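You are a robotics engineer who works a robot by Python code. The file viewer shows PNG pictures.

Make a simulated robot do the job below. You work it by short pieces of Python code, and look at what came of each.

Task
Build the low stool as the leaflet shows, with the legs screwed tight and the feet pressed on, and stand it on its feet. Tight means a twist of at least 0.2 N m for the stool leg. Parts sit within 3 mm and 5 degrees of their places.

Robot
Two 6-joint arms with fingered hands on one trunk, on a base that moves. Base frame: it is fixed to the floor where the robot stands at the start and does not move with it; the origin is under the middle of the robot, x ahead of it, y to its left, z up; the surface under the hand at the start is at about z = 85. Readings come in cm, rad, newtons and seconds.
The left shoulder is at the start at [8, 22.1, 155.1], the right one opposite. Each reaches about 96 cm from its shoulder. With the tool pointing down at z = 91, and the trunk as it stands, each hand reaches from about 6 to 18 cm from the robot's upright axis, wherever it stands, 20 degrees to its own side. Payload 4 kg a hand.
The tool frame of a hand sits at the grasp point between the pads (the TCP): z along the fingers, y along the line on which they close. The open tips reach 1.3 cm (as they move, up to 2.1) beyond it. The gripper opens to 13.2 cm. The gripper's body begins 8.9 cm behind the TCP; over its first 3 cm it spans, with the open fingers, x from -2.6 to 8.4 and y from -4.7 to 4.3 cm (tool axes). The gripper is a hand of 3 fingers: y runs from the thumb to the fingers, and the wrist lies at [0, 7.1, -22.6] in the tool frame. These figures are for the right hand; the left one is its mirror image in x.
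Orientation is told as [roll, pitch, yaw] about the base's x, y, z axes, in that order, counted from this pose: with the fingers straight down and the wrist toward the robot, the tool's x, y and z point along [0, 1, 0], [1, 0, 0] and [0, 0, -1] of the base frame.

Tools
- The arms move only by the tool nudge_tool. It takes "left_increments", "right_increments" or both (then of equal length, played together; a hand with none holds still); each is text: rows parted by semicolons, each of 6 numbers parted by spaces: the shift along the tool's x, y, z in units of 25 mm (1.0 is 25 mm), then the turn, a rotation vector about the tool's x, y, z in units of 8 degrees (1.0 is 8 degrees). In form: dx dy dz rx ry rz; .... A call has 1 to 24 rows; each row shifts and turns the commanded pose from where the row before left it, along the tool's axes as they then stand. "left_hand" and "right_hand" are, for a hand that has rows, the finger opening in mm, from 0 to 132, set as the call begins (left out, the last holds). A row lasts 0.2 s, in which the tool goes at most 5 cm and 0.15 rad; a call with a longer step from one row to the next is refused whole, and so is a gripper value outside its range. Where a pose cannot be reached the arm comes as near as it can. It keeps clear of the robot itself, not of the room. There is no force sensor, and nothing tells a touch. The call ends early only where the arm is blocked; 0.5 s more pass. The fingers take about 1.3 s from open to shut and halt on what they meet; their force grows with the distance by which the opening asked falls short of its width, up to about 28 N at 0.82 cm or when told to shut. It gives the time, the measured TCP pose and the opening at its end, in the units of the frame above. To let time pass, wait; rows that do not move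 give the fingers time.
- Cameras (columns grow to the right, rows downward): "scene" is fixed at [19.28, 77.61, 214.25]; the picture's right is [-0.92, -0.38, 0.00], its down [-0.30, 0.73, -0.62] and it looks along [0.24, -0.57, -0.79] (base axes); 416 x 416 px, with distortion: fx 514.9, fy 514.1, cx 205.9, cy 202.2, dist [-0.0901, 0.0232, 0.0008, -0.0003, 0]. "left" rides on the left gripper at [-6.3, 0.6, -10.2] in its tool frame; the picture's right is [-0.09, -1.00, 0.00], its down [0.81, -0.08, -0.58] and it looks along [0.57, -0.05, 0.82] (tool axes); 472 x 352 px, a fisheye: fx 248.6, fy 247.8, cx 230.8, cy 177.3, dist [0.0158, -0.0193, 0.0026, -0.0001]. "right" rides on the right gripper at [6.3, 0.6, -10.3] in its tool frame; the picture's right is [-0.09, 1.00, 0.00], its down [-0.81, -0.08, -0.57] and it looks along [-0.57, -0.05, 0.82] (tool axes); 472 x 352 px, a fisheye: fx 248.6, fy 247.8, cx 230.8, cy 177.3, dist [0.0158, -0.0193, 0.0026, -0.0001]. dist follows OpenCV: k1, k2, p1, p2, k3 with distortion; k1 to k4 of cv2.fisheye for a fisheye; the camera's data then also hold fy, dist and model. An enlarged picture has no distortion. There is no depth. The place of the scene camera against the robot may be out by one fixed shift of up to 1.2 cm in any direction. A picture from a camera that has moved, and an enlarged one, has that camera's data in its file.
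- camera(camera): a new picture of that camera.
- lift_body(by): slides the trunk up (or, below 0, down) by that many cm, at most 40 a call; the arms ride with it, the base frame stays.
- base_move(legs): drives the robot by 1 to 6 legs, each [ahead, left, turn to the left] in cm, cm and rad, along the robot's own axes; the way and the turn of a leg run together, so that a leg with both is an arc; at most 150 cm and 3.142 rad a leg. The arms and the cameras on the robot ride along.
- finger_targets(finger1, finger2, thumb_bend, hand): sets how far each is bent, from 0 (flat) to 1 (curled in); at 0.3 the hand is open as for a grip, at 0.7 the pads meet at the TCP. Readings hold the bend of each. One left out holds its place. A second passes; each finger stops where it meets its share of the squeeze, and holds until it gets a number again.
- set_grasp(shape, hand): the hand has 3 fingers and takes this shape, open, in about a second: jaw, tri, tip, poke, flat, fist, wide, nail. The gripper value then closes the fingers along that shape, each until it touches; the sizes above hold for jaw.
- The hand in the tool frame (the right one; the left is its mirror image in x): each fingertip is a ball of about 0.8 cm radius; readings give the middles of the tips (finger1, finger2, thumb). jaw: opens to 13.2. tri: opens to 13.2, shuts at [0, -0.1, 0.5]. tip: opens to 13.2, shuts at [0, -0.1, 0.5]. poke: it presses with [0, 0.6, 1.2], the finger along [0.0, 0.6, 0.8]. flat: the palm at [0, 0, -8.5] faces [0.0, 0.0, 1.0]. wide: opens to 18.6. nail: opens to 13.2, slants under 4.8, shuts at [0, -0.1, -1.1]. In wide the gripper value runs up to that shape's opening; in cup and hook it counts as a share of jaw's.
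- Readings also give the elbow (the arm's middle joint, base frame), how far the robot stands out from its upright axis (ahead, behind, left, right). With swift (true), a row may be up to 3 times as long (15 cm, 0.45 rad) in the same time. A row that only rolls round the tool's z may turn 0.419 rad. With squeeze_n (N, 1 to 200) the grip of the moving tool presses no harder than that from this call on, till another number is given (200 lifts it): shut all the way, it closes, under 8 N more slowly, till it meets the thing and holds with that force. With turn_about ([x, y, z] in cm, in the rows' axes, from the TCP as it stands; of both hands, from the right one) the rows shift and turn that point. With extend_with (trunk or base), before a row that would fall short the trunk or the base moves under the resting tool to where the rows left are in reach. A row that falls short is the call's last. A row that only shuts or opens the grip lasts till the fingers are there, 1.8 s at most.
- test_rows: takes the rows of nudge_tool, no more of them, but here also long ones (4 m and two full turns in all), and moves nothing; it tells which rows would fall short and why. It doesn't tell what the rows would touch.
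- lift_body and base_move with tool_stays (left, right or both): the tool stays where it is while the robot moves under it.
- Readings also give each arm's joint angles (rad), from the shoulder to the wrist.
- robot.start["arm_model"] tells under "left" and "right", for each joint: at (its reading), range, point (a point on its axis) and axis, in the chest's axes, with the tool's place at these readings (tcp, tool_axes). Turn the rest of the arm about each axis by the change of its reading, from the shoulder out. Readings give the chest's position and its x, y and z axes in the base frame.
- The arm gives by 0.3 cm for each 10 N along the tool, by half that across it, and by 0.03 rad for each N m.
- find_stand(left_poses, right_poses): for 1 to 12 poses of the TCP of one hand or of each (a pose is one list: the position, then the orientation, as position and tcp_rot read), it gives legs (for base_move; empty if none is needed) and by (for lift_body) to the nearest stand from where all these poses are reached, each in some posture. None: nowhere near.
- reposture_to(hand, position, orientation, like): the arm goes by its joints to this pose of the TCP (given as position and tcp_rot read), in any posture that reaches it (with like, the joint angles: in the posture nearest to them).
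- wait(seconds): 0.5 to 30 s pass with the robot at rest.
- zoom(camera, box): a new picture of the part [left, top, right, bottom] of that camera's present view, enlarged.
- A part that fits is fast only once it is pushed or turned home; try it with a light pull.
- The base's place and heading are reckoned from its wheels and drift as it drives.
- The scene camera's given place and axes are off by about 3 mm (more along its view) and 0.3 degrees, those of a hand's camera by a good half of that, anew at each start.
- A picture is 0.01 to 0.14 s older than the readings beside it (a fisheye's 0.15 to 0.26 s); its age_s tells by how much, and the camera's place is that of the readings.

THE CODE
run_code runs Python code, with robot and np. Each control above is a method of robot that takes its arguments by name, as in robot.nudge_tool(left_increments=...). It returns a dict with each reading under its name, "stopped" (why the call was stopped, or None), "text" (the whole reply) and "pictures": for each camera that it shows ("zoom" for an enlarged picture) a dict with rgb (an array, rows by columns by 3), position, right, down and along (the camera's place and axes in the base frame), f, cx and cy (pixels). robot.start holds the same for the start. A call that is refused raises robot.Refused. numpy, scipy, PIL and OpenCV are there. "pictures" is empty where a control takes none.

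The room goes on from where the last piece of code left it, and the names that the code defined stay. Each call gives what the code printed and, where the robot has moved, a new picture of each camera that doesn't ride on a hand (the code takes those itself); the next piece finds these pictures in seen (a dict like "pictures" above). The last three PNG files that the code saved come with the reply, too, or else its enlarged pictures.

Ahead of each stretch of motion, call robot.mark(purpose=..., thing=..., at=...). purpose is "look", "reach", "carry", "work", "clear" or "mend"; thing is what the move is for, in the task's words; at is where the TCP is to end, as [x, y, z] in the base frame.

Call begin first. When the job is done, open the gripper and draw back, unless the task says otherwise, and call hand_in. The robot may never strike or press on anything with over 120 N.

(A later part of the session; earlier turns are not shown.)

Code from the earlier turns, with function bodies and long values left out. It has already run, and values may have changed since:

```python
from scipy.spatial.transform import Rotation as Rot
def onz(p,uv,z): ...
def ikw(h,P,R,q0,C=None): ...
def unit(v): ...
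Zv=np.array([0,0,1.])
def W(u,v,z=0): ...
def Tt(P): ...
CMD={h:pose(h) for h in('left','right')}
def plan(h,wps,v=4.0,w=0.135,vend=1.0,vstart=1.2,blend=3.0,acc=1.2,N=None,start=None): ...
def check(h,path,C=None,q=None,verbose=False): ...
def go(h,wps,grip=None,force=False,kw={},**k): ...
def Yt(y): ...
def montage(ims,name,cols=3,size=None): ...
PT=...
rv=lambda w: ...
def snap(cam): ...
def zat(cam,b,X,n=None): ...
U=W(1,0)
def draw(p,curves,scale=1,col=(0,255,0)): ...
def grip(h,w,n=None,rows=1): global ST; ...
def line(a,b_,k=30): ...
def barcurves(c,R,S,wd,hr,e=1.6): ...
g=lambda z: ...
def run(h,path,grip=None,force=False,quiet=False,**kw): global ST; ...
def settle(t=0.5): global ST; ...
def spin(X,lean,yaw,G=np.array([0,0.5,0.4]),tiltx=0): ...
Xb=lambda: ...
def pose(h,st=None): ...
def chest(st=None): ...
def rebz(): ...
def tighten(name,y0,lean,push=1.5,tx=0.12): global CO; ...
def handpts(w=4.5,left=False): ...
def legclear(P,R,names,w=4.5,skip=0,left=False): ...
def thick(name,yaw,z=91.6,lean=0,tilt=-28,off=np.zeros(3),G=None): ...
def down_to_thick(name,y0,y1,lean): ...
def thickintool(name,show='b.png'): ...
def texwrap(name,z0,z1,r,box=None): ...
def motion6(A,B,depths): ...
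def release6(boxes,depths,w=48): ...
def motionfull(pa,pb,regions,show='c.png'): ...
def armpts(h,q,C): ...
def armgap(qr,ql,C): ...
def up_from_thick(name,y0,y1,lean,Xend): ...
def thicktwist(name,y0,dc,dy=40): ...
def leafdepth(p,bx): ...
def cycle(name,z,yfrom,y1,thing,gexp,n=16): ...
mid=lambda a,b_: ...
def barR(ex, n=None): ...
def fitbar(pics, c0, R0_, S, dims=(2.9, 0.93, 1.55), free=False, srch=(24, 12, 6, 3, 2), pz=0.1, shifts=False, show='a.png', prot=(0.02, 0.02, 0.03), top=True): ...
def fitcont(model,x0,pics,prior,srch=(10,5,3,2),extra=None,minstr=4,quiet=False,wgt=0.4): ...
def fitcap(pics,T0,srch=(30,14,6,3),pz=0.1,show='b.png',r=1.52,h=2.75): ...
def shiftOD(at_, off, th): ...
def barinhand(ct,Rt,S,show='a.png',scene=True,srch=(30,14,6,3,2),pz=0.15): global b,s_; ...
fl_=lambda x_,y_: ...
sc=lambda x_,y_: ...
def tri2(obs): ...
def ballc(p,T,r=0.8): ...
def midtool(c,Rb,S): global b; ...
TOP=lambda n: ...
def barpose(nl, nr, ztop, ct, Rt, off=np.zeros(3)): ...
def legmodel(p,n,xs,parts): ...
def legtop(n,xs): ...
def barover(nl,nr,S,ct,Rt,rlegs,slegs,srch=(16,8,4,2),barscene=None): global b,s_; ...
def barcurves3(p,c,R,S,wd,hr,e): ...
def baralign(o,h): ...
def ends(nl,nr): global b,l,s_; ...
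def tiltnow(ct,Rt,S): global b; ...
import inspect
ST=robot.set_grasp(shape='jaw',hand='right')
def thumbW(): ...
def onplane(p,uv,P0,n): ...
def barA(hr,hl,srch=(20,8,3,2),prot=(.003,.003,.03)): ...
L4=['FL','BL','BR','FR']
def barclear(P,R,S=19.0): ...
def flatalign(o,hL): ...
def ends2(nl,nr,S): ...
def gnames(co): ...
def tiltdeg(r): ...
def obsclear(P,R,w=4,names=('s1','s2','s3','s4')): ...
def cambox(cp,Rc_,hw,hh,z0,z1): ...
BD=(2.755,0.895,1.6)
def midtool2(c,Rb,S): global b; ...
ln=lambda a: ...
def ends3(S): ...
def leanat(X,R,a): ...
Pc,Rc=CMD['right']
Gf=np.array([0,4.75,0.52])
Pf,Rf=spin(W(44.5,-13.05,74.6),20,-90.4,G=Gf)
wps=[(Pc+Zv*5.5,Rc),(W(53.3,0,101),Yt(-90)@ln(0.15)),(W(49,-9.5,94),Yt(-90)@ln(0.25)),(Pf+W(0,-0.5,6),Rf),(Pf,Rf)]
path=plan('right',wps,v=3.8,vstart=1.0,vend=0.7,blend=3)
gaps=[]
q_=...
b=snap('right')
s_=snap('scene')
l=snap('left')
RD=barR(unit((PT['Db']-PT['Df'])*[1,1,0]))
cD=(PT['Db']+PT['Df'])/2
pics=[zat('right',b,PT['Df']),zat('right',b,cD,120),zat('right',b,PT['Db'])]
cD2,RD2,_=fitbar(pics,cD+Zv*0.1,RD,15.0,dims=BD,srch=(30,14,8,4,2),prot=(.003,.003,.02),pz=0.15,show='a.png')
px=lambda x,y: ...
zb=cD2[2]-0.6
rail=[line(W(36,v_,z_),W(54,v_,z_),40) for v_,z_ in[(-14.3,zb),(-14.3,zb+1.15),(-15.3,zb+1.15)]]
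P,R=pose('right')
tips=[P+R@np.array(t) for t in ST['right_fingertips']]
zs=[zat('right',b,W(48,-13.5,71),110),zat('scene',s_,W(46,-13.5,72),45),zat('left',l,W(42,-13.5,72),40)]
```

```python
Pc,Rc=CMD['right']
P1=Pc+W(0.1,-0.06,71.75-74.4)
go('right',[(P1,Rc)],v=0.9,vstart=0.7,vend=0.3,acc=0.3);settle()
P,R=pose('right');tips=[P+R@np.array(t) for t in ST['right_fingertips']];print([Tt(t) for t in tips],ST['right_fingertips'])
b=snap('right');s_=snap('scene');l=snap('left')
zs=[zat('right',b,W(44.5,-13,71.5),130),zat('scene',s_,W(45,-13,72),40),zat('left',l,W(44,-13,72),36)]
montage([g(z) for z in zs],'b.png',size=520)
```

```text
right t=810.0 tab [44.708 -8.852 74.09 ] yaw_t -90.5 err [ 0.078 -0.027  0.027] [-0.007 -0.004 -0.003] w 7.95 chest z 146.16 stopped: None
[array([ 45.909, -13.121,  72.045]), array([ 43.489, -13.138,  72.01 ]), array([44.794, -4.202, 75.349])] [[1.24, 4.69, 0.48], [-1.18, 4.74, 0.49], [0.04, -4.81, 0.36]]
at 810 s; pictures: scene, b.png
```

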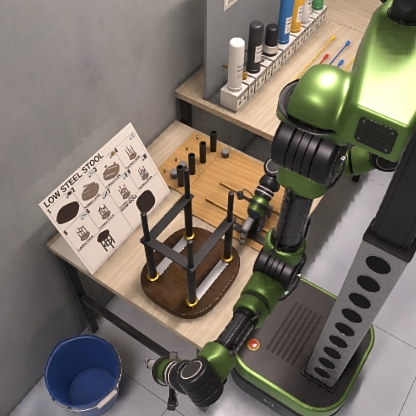

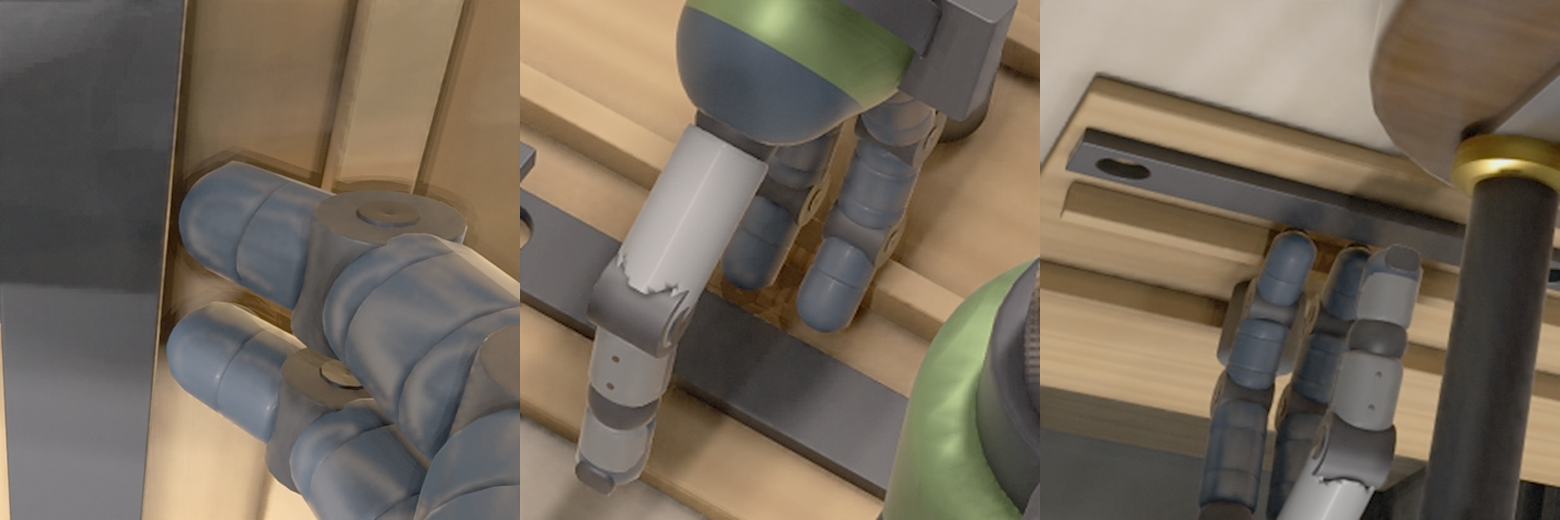

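```python
Pc,Rc=CMD['right'];P1=Pc+W(0,0.15,-0.38)
robot.mark(purpose='work',thing='short black bar: slide it to the edge of the board',at=(P1+W(-1,2.95,0)).tolist())
path=[(Pc+W(0,0.12,-0.2),Rc),(P1,Rc)]+plan('right',[(P1+W(-1.0,2.95,0),Rc)],v=0.6,vstart=0.3,vend=0.3,acc=0.2,start=(P1,Rc))
run('right',path);settle()
P,R=pose('right');tips=[P+R@np.array(t) for t in ST['right_fingertips']];print([Tt(t) for t in tips],ST['right_fingertips'])
b=snap('right');s_=snap('scene');l=snap('left')
c0=cD2+W(-0.8,2.8,0)
pics=[zat('right',b,c0-U*7.5),zat('right',b,c0,120),zat('right',b,c0+U*6)]
cD3,RD3,_=fitbar(pics,c0,RD2,15.0,dims=BD,srch=(50,30,14,8,4,2),prot=(.003,.003,.04),pz=0.15,show='a.png')
montage([g(b),g(zat('scene',s_,W(45,-9,72),60)),g(zat('left',l,W(44,-9,72),56))[::-1,::-1]],'b.png',size=520)
```

```text
right t=812.7 tab [43.754 -5.867 73.75 ] yaw_t -90.3 err [ 0.124 -0.143  0.067] [-0.01  -0.003  0.001] w 7.95 chest z 146.15 stopped: None
[array([ 44.943, -10.122,  71.705]), array([42.584, -9.977, 71.758]), array([43.802, -1.198, 74.985])] [[1.24, 4.69, 0.48], [-1.12, 4.55, 0.47], [0.04, -4.81, 0.36]]
fit {0: (118, 0.27), 1: (85, 0.21), 2: (63, 0.02)}
bar [43.713 -8.055 71.387] x [ 0.999 -0.04   0.003] n [ 0.003  0.001 -1.   ] dims [2.755 0.895 1.6  ] scene shift [0. 0. 0.]
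at 813 s; pictures: scene, a.png, b.png
```

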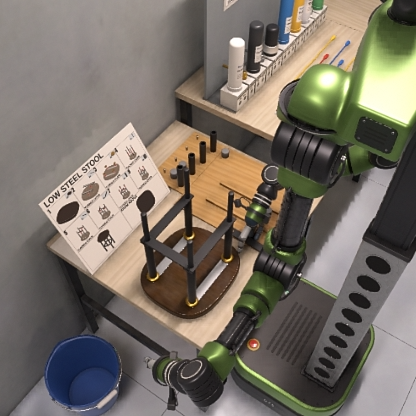

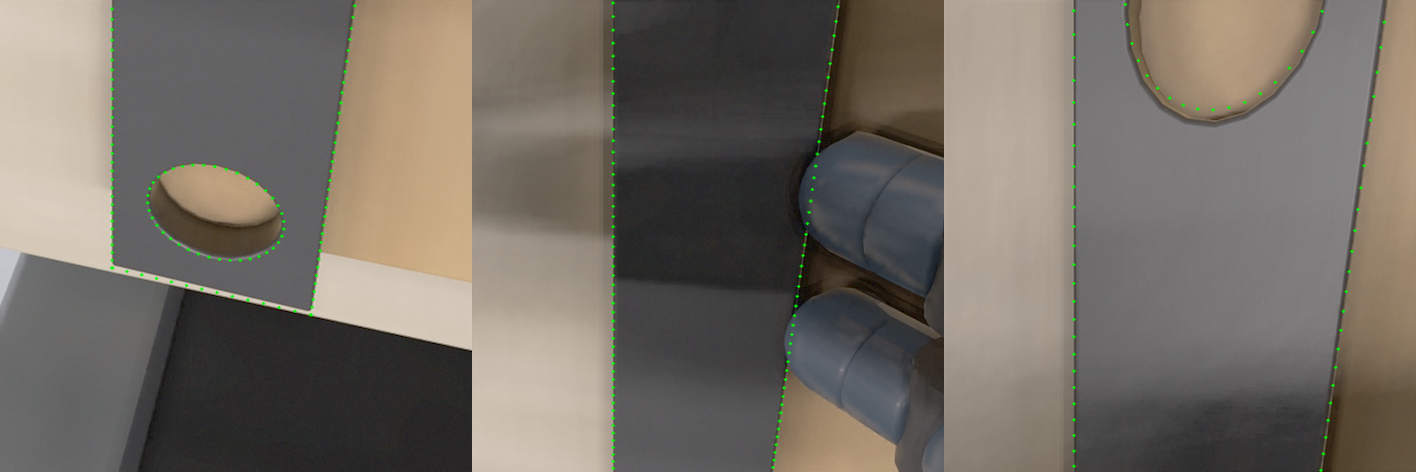

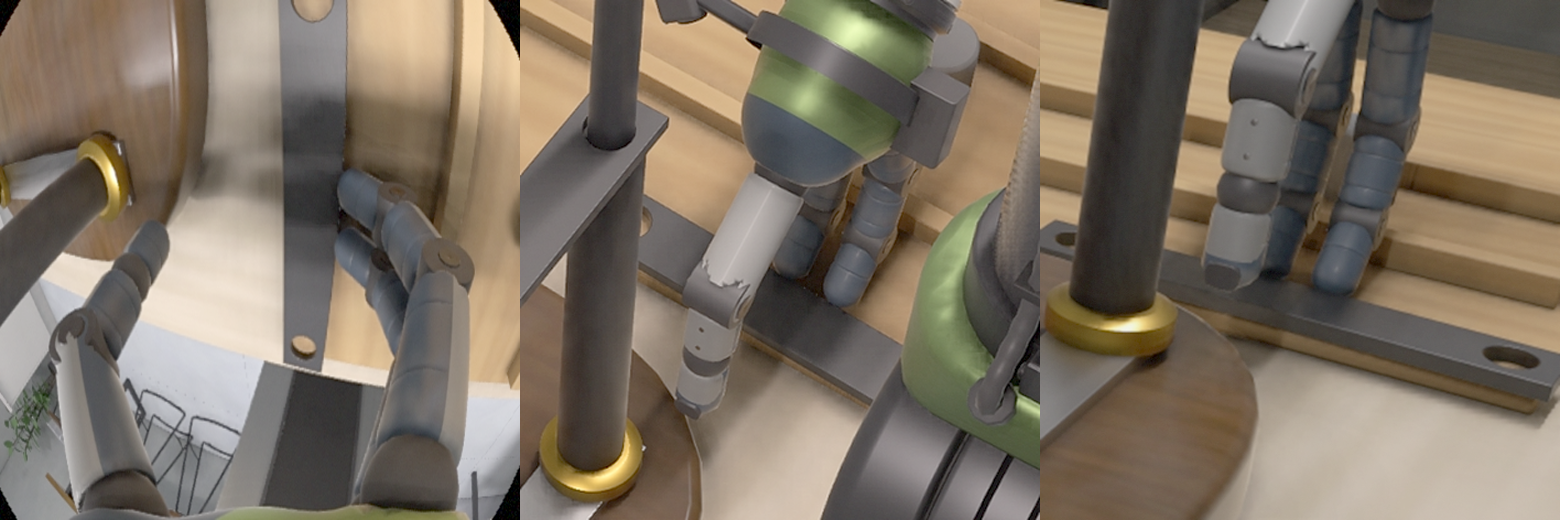

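```python
Pc,Rc=CMD['right'];P1=Pc+W(0,0.33,0)
run('right',[(Pc+W(0,0.17,0),Rc),(P1,Rc),(P1,Rc)],quiet=True)
Gc=np.array([0,0,0.47]);Xg_=W(43.65,-7.72,71.3)
robot.mark(purpose='reach',thing='short black bar',at=(Xg_+Zv*0.5).tolist())
P2=P1+W(0,-0.3,1.6)
run('right',[(P1+W(0,-0.2,0.5),Rc),(P2,Rc)],quiet=True)
Ph,Rh=spin(Xg_+Zv*2.4,-6.5,-92.3,G=Gc)
print(legclear(Ph,Rh,L4,w=4),legclear(Ph-Zv*2.4,Rh,L4,w=4))
go('right',[(Ph+Zv*0.6,Rh@ln(0.1)),(Ph,Rh)],grip=38,v=2.0,w=0.075,vstart=1,vend=0.7);settle();print(ST['right_fingertips'])
b=snap('right');s_=snap('scene');l=snap('left')
c0=cD3+W(0,0.3,0)
pics=[zat('right',b,c0-U*7.5),zat('right',b,c0,120),zat('right',b,c0+U*6)]
cD3,RD3,_=fitbar(pics,c0,RD3,15.0,dims=BD,srch=(50,30,14,8,4,2),prot=(.003,.003,.04),pz=0.15,show='a.png')
montage([g(b),g(zat('scene',s_,W(45,-7,73),60)),g(zat('left',l,W(44,-7,73),56))[::-1,::-1]],'b.png',size=520)
```

```text
{'FL': 22.4, 'BL': 27.2, 'BR': 11.3, 'FR': 3.7} {'FL': 22.4, 'BL': 27.2, 'BR': 11.3, 'FR': 3.7}
right t=817.2 tab [43.72  -7.666 73.96 ] yaw_t -92.4 err [ 0.068  0.    -0.207] [ 0.002 -0.002 -0.002] w 3.84 chest z 146.15 stopped: None
[[1.16, 2.72, 0.52], [-1.19, 2.75, 0.48], [0.05, -2.79, 0.4]]
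fit {0: (117, 0.55), 1: (95, 0.28), 2: (72, 0.27)}
bar [43.72  -7.879 71.315] x [ 0.999 -0.038  0.005] n [ 0.005  0.    -1.   ] dims [2.755 0.895 1.6  ] scene shift [0. 0. 0.]
at 818 s; pictures: scene, a.png, b.png
```

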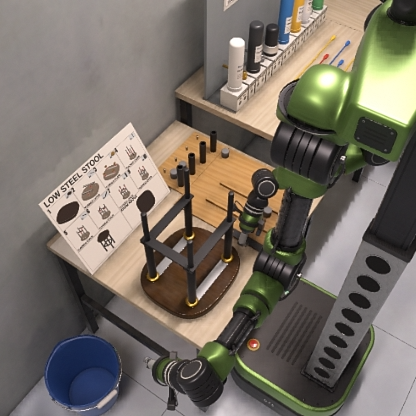

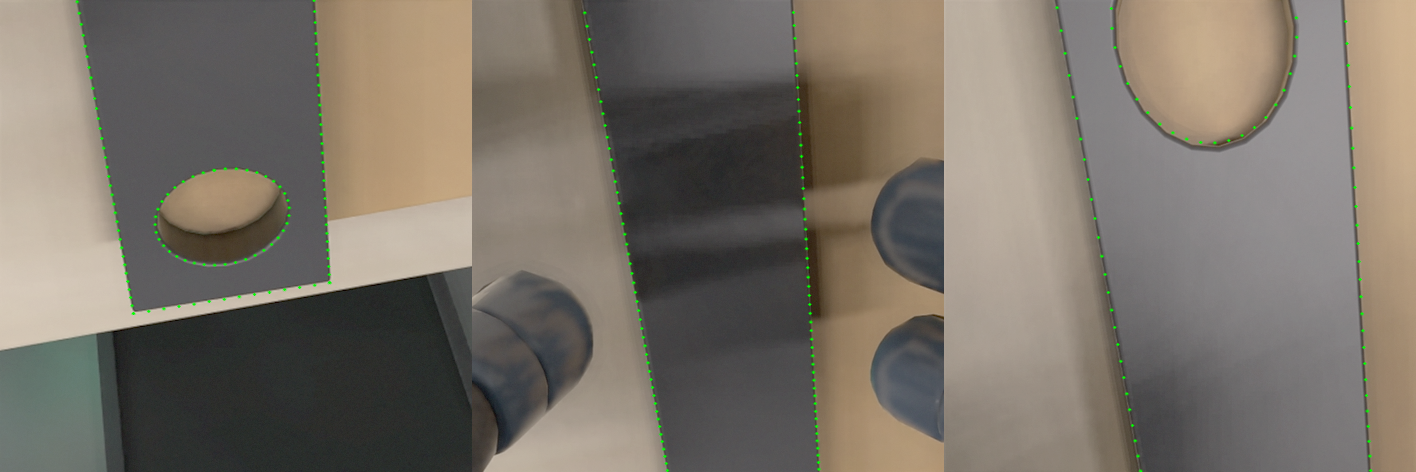

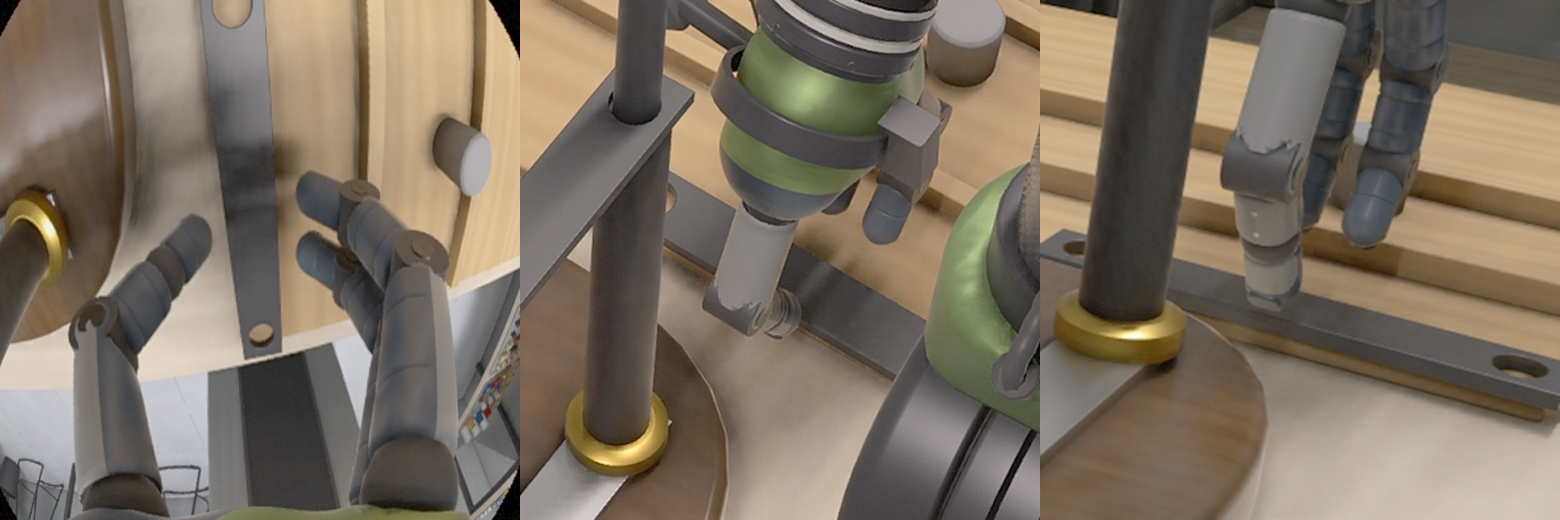

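```python
Pc,Rc=CMD['right']
go('right',[(Pc+W(0.0,-0.15,-2.25),Rc)],v=0.8,vstart=0.7,vend=0.25,acc=0.3);settle()
P,R=pose('right');tips=[P+R@np.array(t) for t in ST['right_fingertips']];print([Tt(t) for t in tips],ST['right_fingertips'])
mt=midtool2(cD3,RD3,15.0);s_=snap('scene');l=snap('left')
montage([g(zat('right',b,P+R@np.array([0,0,0.5]),170)),g(zat('scene',s_,W(44,-7,72),45)),g(zat('left',l,W(44,-7,72),36))[::-1,::-1]],'b.png',size=520)
```

```text
right t=818.8 tab [43.826 -7.776 71.92 ] yaw_t -92.4 err [0.174 0.041 0.003] [ 0.002 -0.004 -0.002] w 3.94 chest z 146.17 stopped: None
[array([ 44.879, -10.582,  71.732]), array([ 42.53 , -10.508,  71.766]), array([44.004, -5.051, 71.231])] [[1.16, 2.72, 0.52], [-1.19, 2.75, 0.48], [0.05, -2.79, 0.4]]
fit {0: (119, 0.24), 1: (84, 0.24), 2: (54, 0.25)}
bar [43.776 -7.913 71.447] x [ 0.999 -0.037  0.004] n [ 0.004  0.    -1.   ] dims [2.755 0.895 1.6  ] scene shift [0. 0. 0.]
mid-plane in tool [-0.056  0.052  0.793] yaw off -0.005060032711444557 [[1.16, 2.72, 0.52], [-1.19, 2.75, 0.48], [0.05, -2.79, 0.4]]
at 819 s; pictures: scene, a.png, b.png
```

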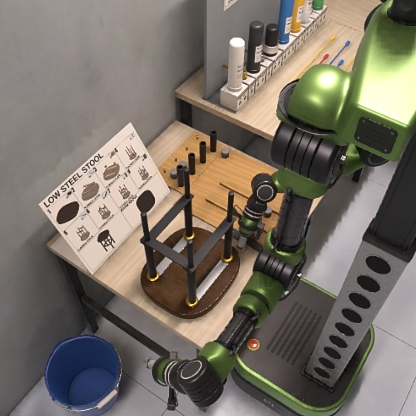

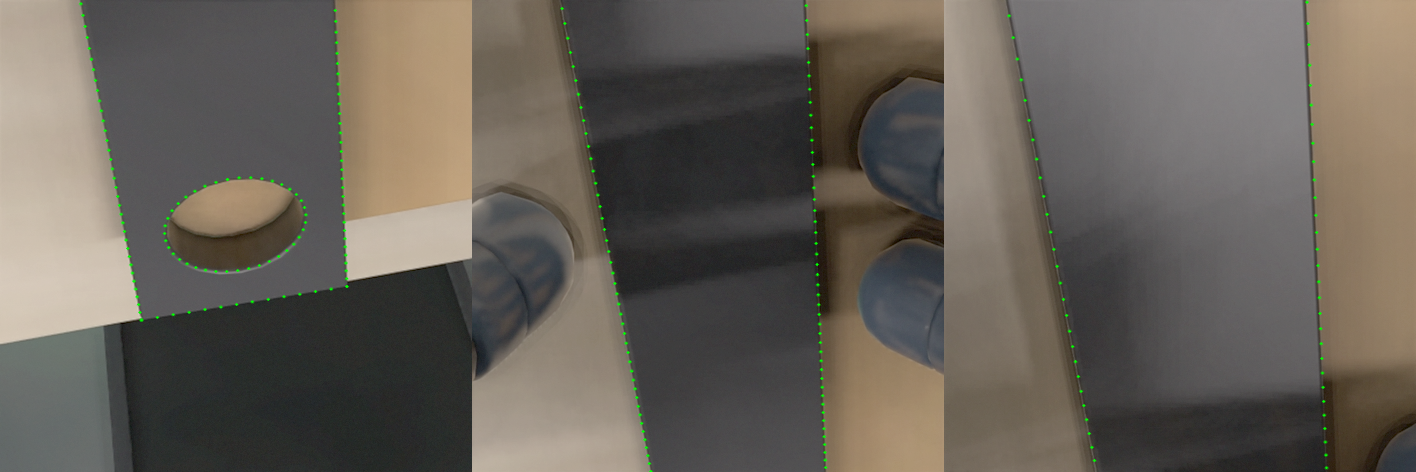

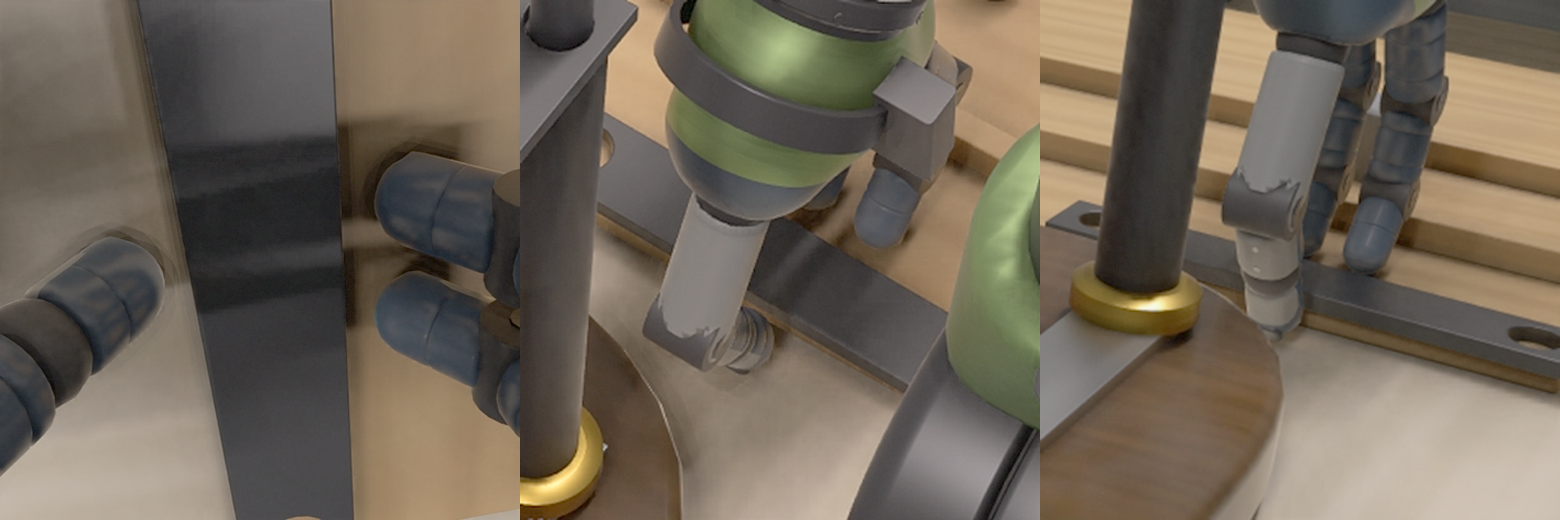

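```python
Pc,Rc=CMD['right']
run('right',[(Pc+W(0,0,-0.27),Rc)]);print(ST['right_fingertips'])
grip('right',0,11);settle()
P,R=pose('right');tips=[P+R@np.array(t) for t in ST['right_fingertips']];print([Tt(t) for t in tips],ST['right_fingertips'])
ct,Rt=barinhand(np.array([0,0.05,0.3]),rv([0.11,0,0]),15.0,srch=(50,30,14,6,3,2));l=snap('left')
montage([g(zat('right',b,P+R@np.array([0,0,0.5]),170)),g(zat('scene',s_,W(44,-7,72),45)),g(zat('left',l,W(44,-7,72),36))[::-1,::-1]],'b.png',size=520)
```

```text
right t=819.8 tab [43.822 -7.664 71.86 ] yaw_t -92.5 err [0.17  0.152 0.213] [-0.004 -0.003 -0.003] w 3.84 chest z 145.97 stopped: None
[[1.25, 2.82, 0.51], [-1.19, 2.75, 0.48], [0.05, -2.79, 0.4]]
right t=821.9 tab [43.723 -7.727 71.8  ] yaw_t -92.3 err [0.071 0.09  0.153] [-0.009 -0.003 -0.   ] w 2.75 chest z 145.96 stopped: None
[[1.29, 2.32, 0.5], [-1.19, 2.32, 0.47], [-0.06, -1.63, 0.28]] [0.61, 0.61, 0.64]
[array([ 44.92 , -10.151,  71.59 ]), array([ 42.442, -10.047,  71.612]), array([43.731, -6.152, 71.324])] [[1.29, 2.32, 0.5], [-1.19, 2.32, 0.47], [-0.06, -1.63, 0.28]]
fit {0: (115, 0.27), 1: (106, 0.25), 2: (52, 0.24), 3: (196, 0.3)}
bar [43.598 -8.21  71.347] x [ 1.    -0.031  0.006] n [ 0.006  0.001 -1.   ] dims [2.755 0.895 1.6  ] scene shift [-0.022  0.256 -0.041]
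ct [-0.109  0.419  0.508] rot [ 0.123  0.003 -0.009]
at 822 s; pictures: scene, a.png, b.png
```

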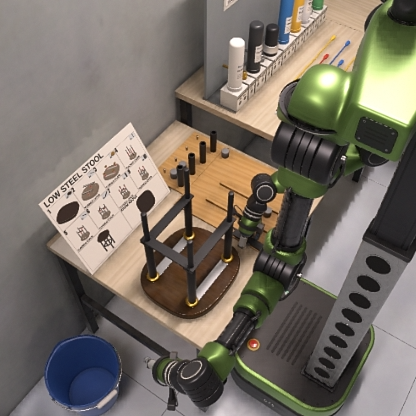

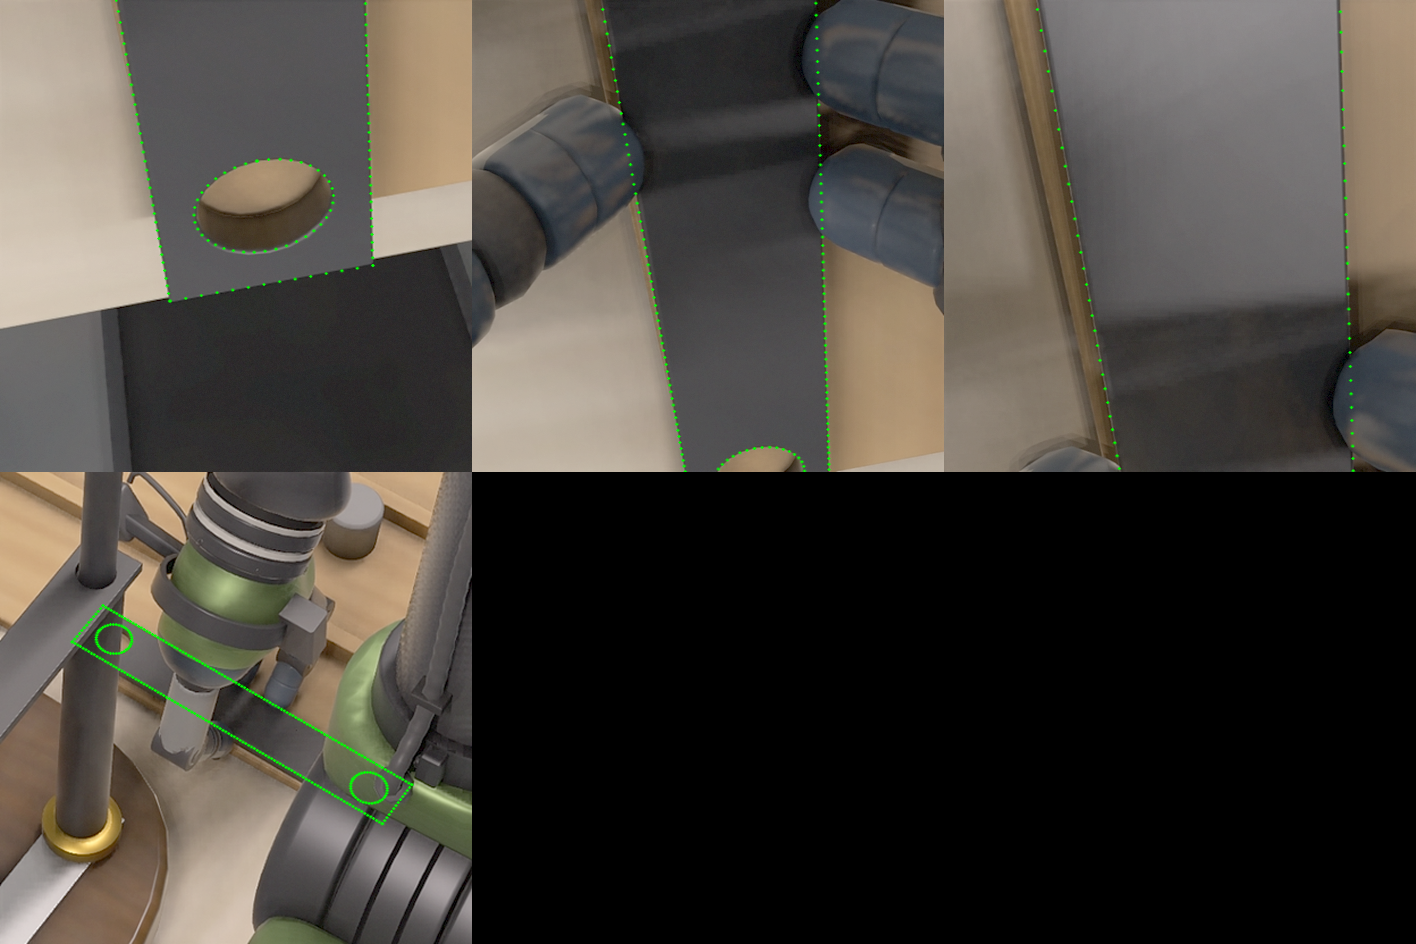

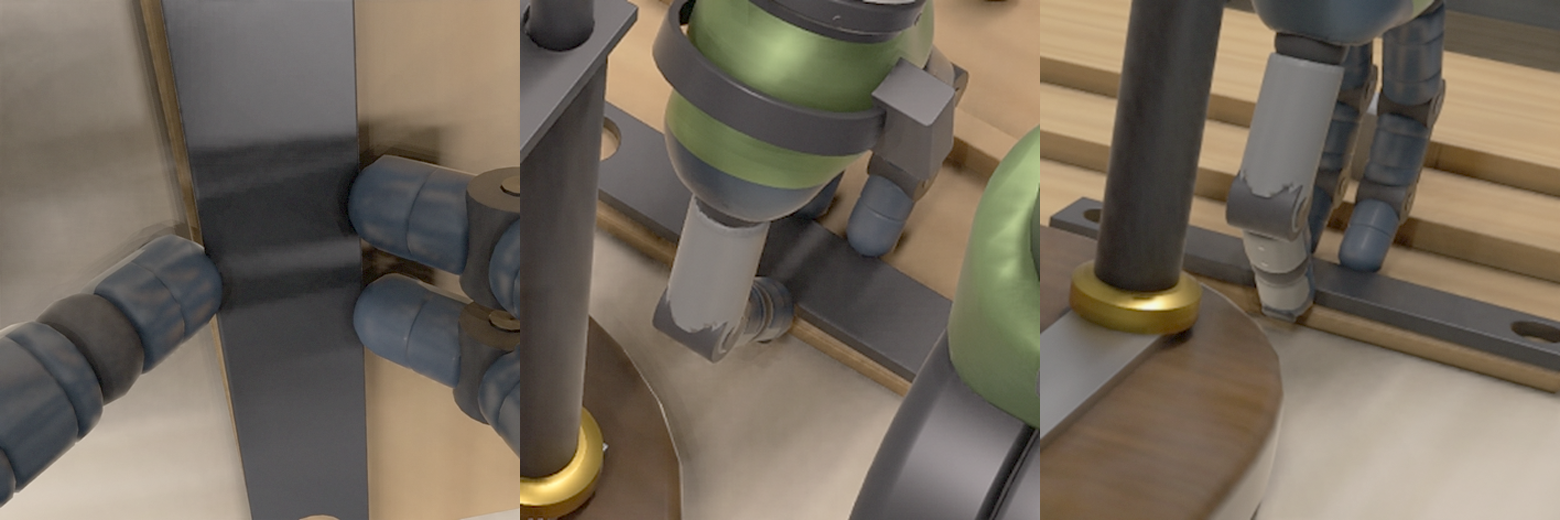

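```python
Pc,Rc=CMD['right']
robot.mark(purpose='carry',thing='short black bar',at=W(50,-14.5,73).tolist())
go('right',[(Pc+W(0,0,1.9),Rc)],v=0.5,vstart=0.3,vend=0.4,acc=0.2);settle()
P,R=pose('right');print(ST['right_fingertips'],ST['right_bend'])
ct,Rt=barinhand(ct,Rt,15.0,srch=(50,30,14,6,3,2),scene=False);l=snap('left')
montage([g(zat('right',b,P+R@np.array([0,0,0.5]),170)),g(zat('scene',s_,W(44,-7,73),45)),g(zat('left',l,W(44,-7,73),56))[::-1,::-1]],'b.png',size=520)
```

```text
right t=823.9 tab [43.715 -7.831 73.48 ] yaw_t -92.3 err [ 0.063 -0.014 -0.067] [ 0.003 -0.002  0.001] w 2.1 chest z 146.1 stopped: None
[[1.2, 1.94, 0.52], [-1.11, 1.93, 0.47], [0.07, -1.49, 0.26]] [0.63, 0.63, 0.65]
fit {0: (90, 0.26), 1: (101, 0.28), 2: (50, 0.3)}
bar [43.17  -8.503 72.354] x [ 0.999 -0.047 -0.001] n [ 0.003  0.082 -0.997] dims [2.755 0.895 1.6  ] scene shift [0. 0. 0.]
ct [-0.523  0.553  1.185] rot [ 0.196 -0.003  0.008]
at 824 s; pictures: scene, a.png, b.png
```

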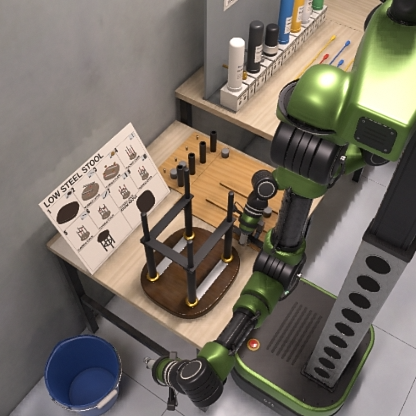

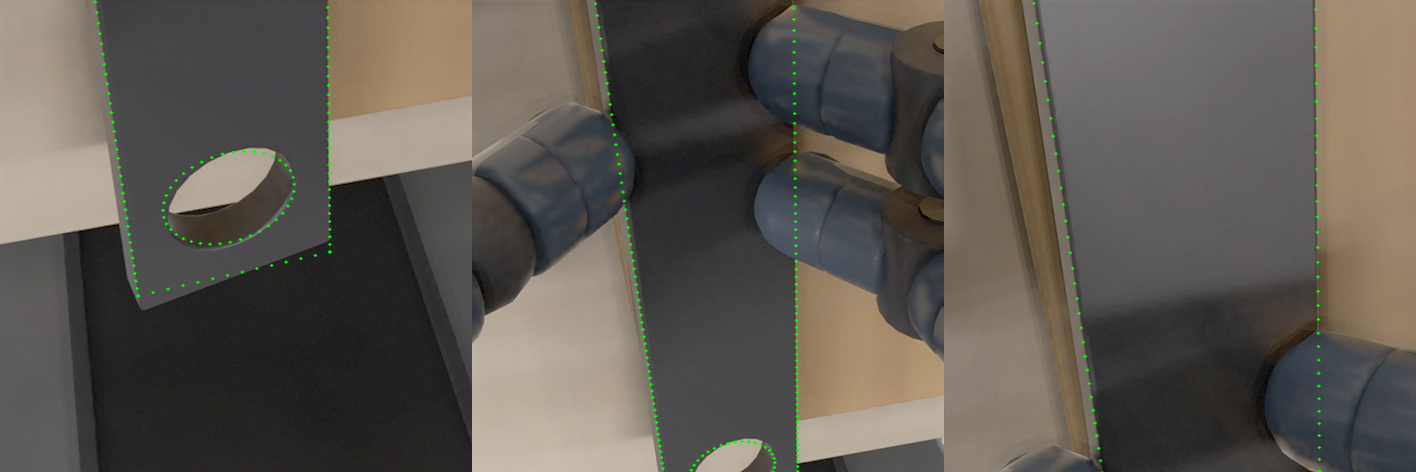

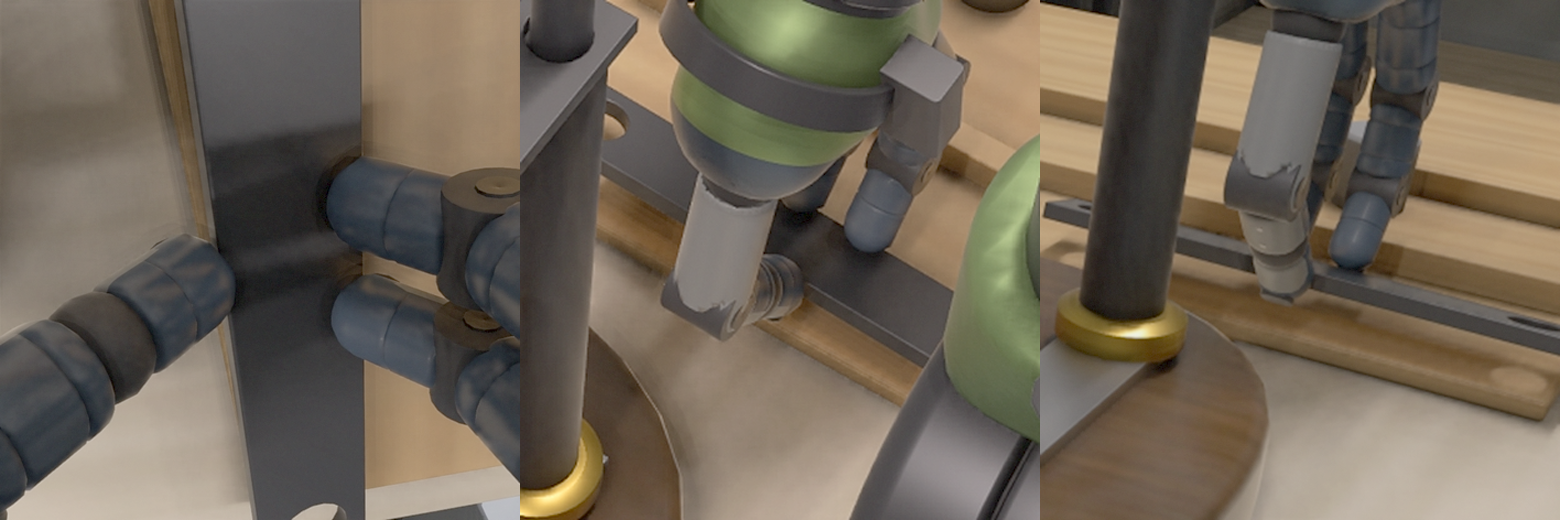

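```python
P,R=pose('right');c0=P+R@np.array([-0.2,0.5,0.95]);R0_=R@rv([0.4,0,0]);e_=R0_[:,0]
pics=[zat('right',b,c0-e_*7.5),zat('right',b,c0-e_*1.5,130),zat('right',b,c0+e_*3,100),zat('left',l,c0-e_*5,36)]
def mdl(x,k):
    c=c0+x[:3]+(x[6:9] if k==3 else 0);Rr=R0_@rv(x[3:6]);f=lambda a,b_,z_:c+Rr@np.array([a,b_,z_])
    cs=barcurves(c,Rr,15.0,*BD)
    return cs+[line(f(-9,-1.4,0.6),f(9,-1.4,0.6),90)]
x=fitcont(mdl,np.zeros(9),pics,np.array([.4,.4,.3,.15,.03,.03,.2,.2,.1]),srch=(30,14,6,3,2),minstr=3)
montage([draw(dict(p,rgb=g(p)),mdl(x,k),472/p['rgb'].shape[0]) for k,p in enumerate(pics)],'a.png',size=472,cols=2)
c=c0+x[:3];Rr=R0_@rv(x[3:6]);print('ct',R.T@(c-P),'rot',Rot.from_matrix(R.T@Rr).as_rotvec())
for a in(-9,9): print([Tt(c+Rr@np.array([a,y_,z_])).round(2) for y_,z_ in[(-1.4,0),(-1.4,0.6),(1.4,0),(1.4,0.6)]])
print([Tt(P+R@np.array(t)).round(2) for t in ST['right_fingertips']])
```

```text
fit {0: (129, 0.18), 1: (138, 0.2), 2: (75, 0.13), 3: (208, 0.55)}
ct [-0.336  0.565  1.017] rot [ 0.282 -0.002  0.008]
[array([34.43, -6.7 , 72.76]), array([34.44, -6.6 , 72.17]), array([34.3 , -9.46, 72.29]), array([34.31, -9.36, 71.69])]
[array([52.41, -7.55, 72.76]), array([52.42, -7.45, 72.17]), array([ 52.28, -10.31,  72.29]), array([ 52.29, -10.21,  71.7 ])]
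[array([44.84, -9.87, 73.17]), array([42.53, -9.77, 73.22]), array([43.85, -6.39, 73.04])]
at 824 s; pictures: a.png
```

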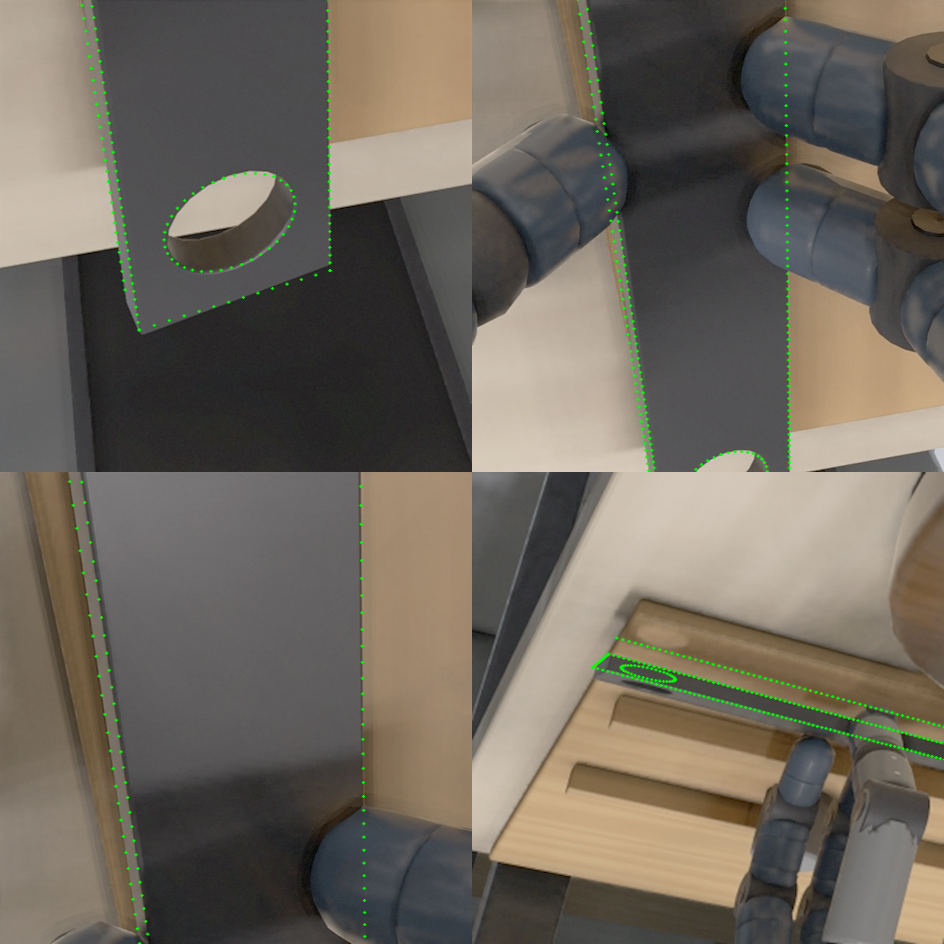

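```python
ct=np.array([-0.25,0.55,0.85]);Rt=rv([0.30,0,0.008])
Pc,Rc=CMD['right'];Gm=ct+Rt@np.array([0,0,0.3])
Rr=Yt(-90.3)@ln(-0.25)@rv([0,0,-0.008]);Xr=W(49.5,-14.75,73.0)
print(Tt(Pc+Rc@Gm),Tt((Rr@Rt)[:,0]),Tt((Rr@Rt)[:,2]))
go('right',[(Pc+W(0.2,-0.6,0.7),Rc),(Xr-Rr@Gm,Rr)],v=0.9,vstart=0.3,vend=0.3,acc=0.15,blend=0.5);settle()
print(ST['right_fingertips'],ST['right_bend']);b=snap('right');s_=snap('scene');l=snap('left');P,R=pose('right')
montage([g(b),g(zat('scene',s_,W(49,-14,73),60)),g(zat('left',l,W(48,-14,73),56))[::-1,::-1]],'b.png',size=520)
```

```text
[43.379 -8.393 72.47 ] [ 1.    -0.005 -0.001] [-0.001  0.05  -0.999]
right t=827.4 tab [ 49.868 -14.014  73.77 ] yaw_t -90.1 err [ 0.118  0.007 -0.217] [ 0.004 -0.004 -0.004] w 2.1 chest z 146.1 stopped: None
[[1.2, 1.94, 0.52], [-1.11, 1.93, 0.47], [0.07, -1.49, 0.26]] [0.63, 0.63, 0.65]
at 828 s; pictures: scene, b.png
```

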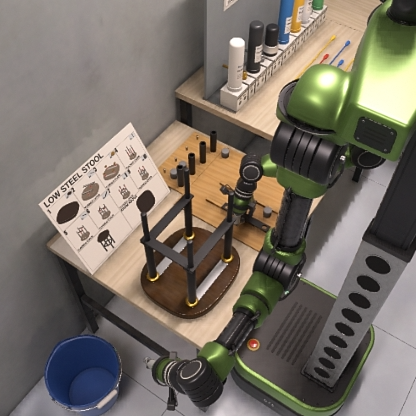

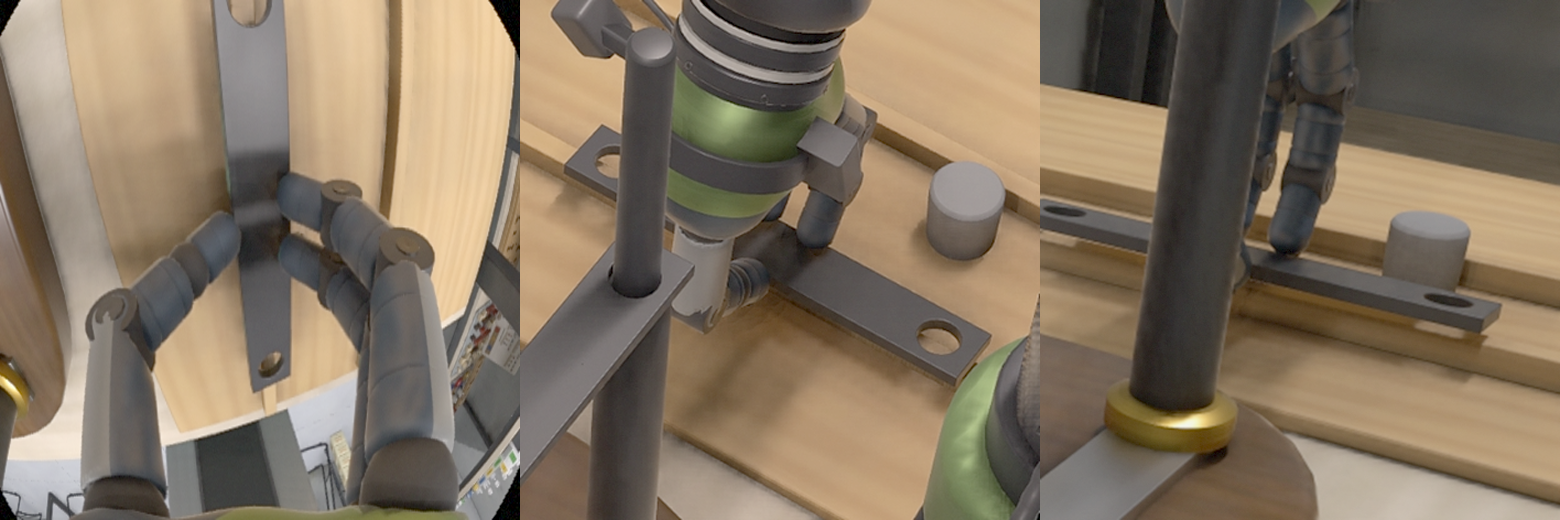

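```python
ct,Rt=barinhand(ct,Rt,15.0,srch=(30,14,6,3,2),pz=0.2,show='a.png')
rail=[line(W(36.3,v_,z_),W(62,v_,z_),90) for v_,z_ in[(-14.25,71.9),(-15.25,71.9)]]
zs=[zat('right',b,W(39,-14.7,72),60),zat('right',b,W(56,-14.7,72),90),zat('scene',s_,W(58,-14.7,72),36)]
montage([draw(dict(z,rgb=g(z)),rail,520/z['rgb'].shape[0]) for z in zs],'b.png',size=520)
```

```text
fit {0: (113, 0.48), 1: (106, 0.46), 2: (48, 0.25), 3: (261, 0.42)}
bar [ 49.66  -14.816  72.963] x [ 1.    -0.014 -0.001] n [-0.     0.065 -0.998] dims [2.755 0.895 1.6  ] scene shift [-0.021  0.332 -0.057]
ct [-0.223  0.572  0.985] rot [ 0.311 -0.006  0.013]
at 828 s; pictures: a.png, b.png
```

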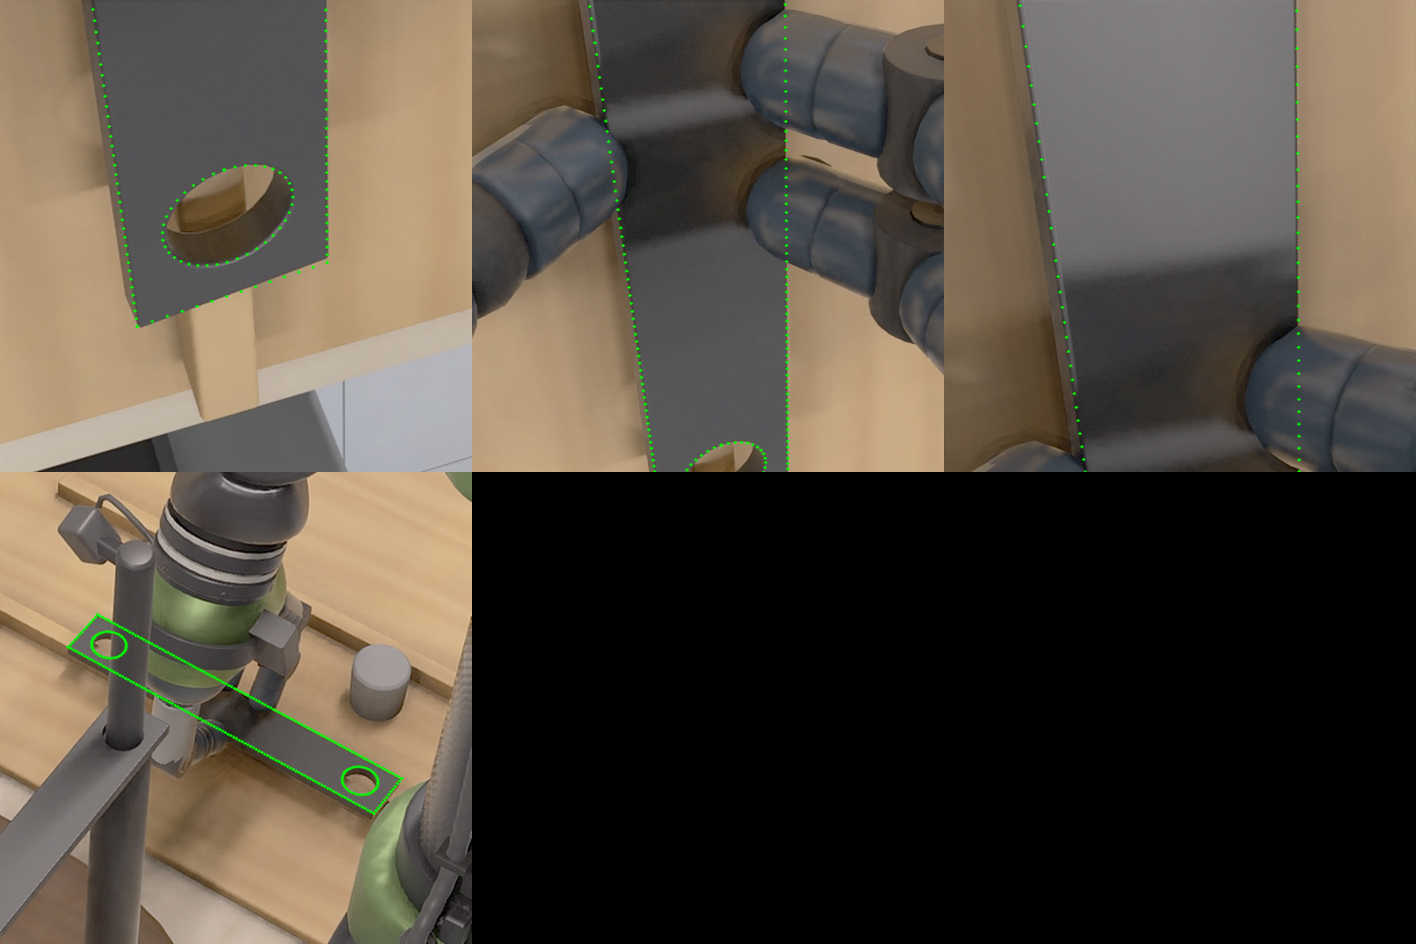

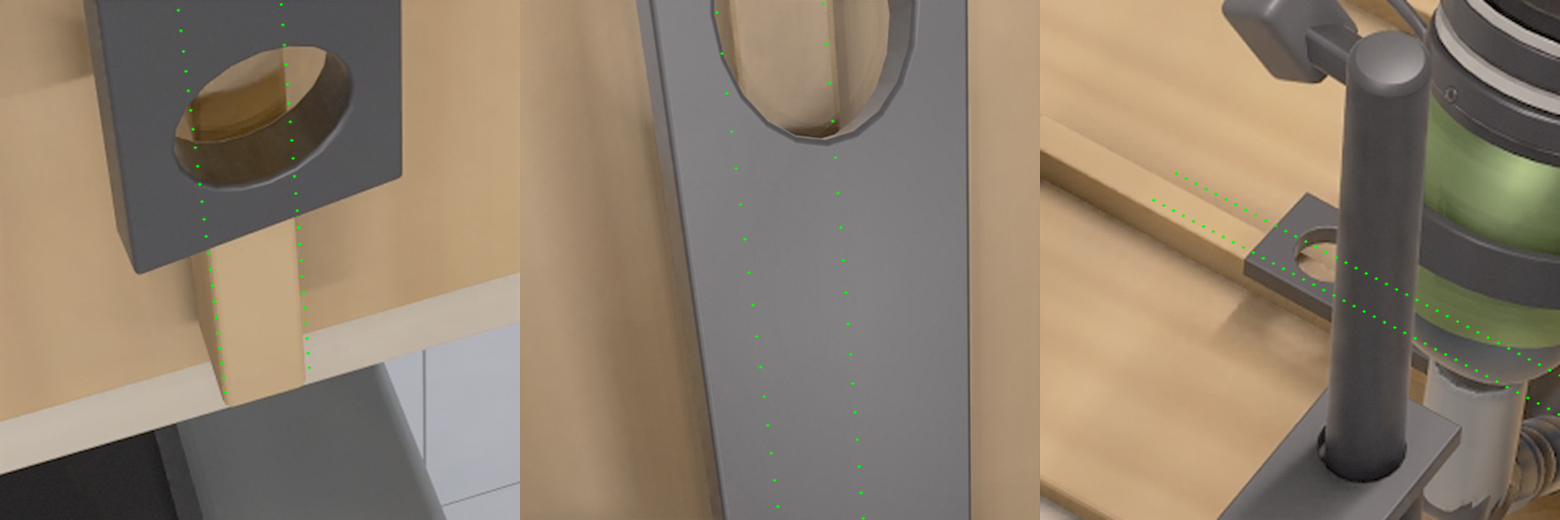

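```python
Pc,Rc=CMD['right']
run('right',[(Pc+W(0,0.02,-0.25),Rc),(Pc+W(0,0.03,-0.45),Rc),(Pc+W(0,0.03,-0.52),Rc)])
grip('right',42);settle();b=snap('right');s_=snap('scene');l=snap('left')
c0=W(49.66,-14.8,72.5)
pics=[zat('right',b,c0-U*7.5),zat('right',b,c0,120),zat('right',b,c0+U*6)]
cD3,RD3,_=fitbar(pics,c0,barR(unit(W(1,-0.014,0))),15.0,dims=BD,srch=(40,20,8,4,2),prot=(.03,.003,.04),pz=0.15,show='a.png')
montage([g(b),g(zat('scene',s_,W(49,-14,73),60)),g(zat('left',l,W(48,-14,73),56))[::-1,::-1]],'b.png',size=520)
```

```text
right t=828.9 tab [ 49.908 -14.056  73.3  ] yaw_t -90.1 err [ 0.158 -0.065 -0.167] [ 0.004 -0.006 -0.003] w 2.06 chest z 146.1 stopped: None
right t=830.2 tab [ 49.884 -14.041  73.28 ] yaw_t -90.1 err [ 0.134 -0.05  -0.187] [ 0.004 -0.006 -0.003] w 4.15 chest z 146.1 stopped: None
[[1.23, 2.88, 0.44], [-1.25, 2.9, 0.56], [0.03, -2.92, 0.44]] [0.57, 0.57, 0.58]
fit {0: (116, 0.21), 1: (88, 0.22), 2: (62, 0.23)}
bar [ 49.773 -14.787  72.551] x [ 1.    -0.011  0.002] n [ 0.001 -0.028 -1.   ] dims [2.755 0.895 1.6  ] scene shift [0. 0. 0.]
at 831 s; pictures: scene, a.png, b.png
```

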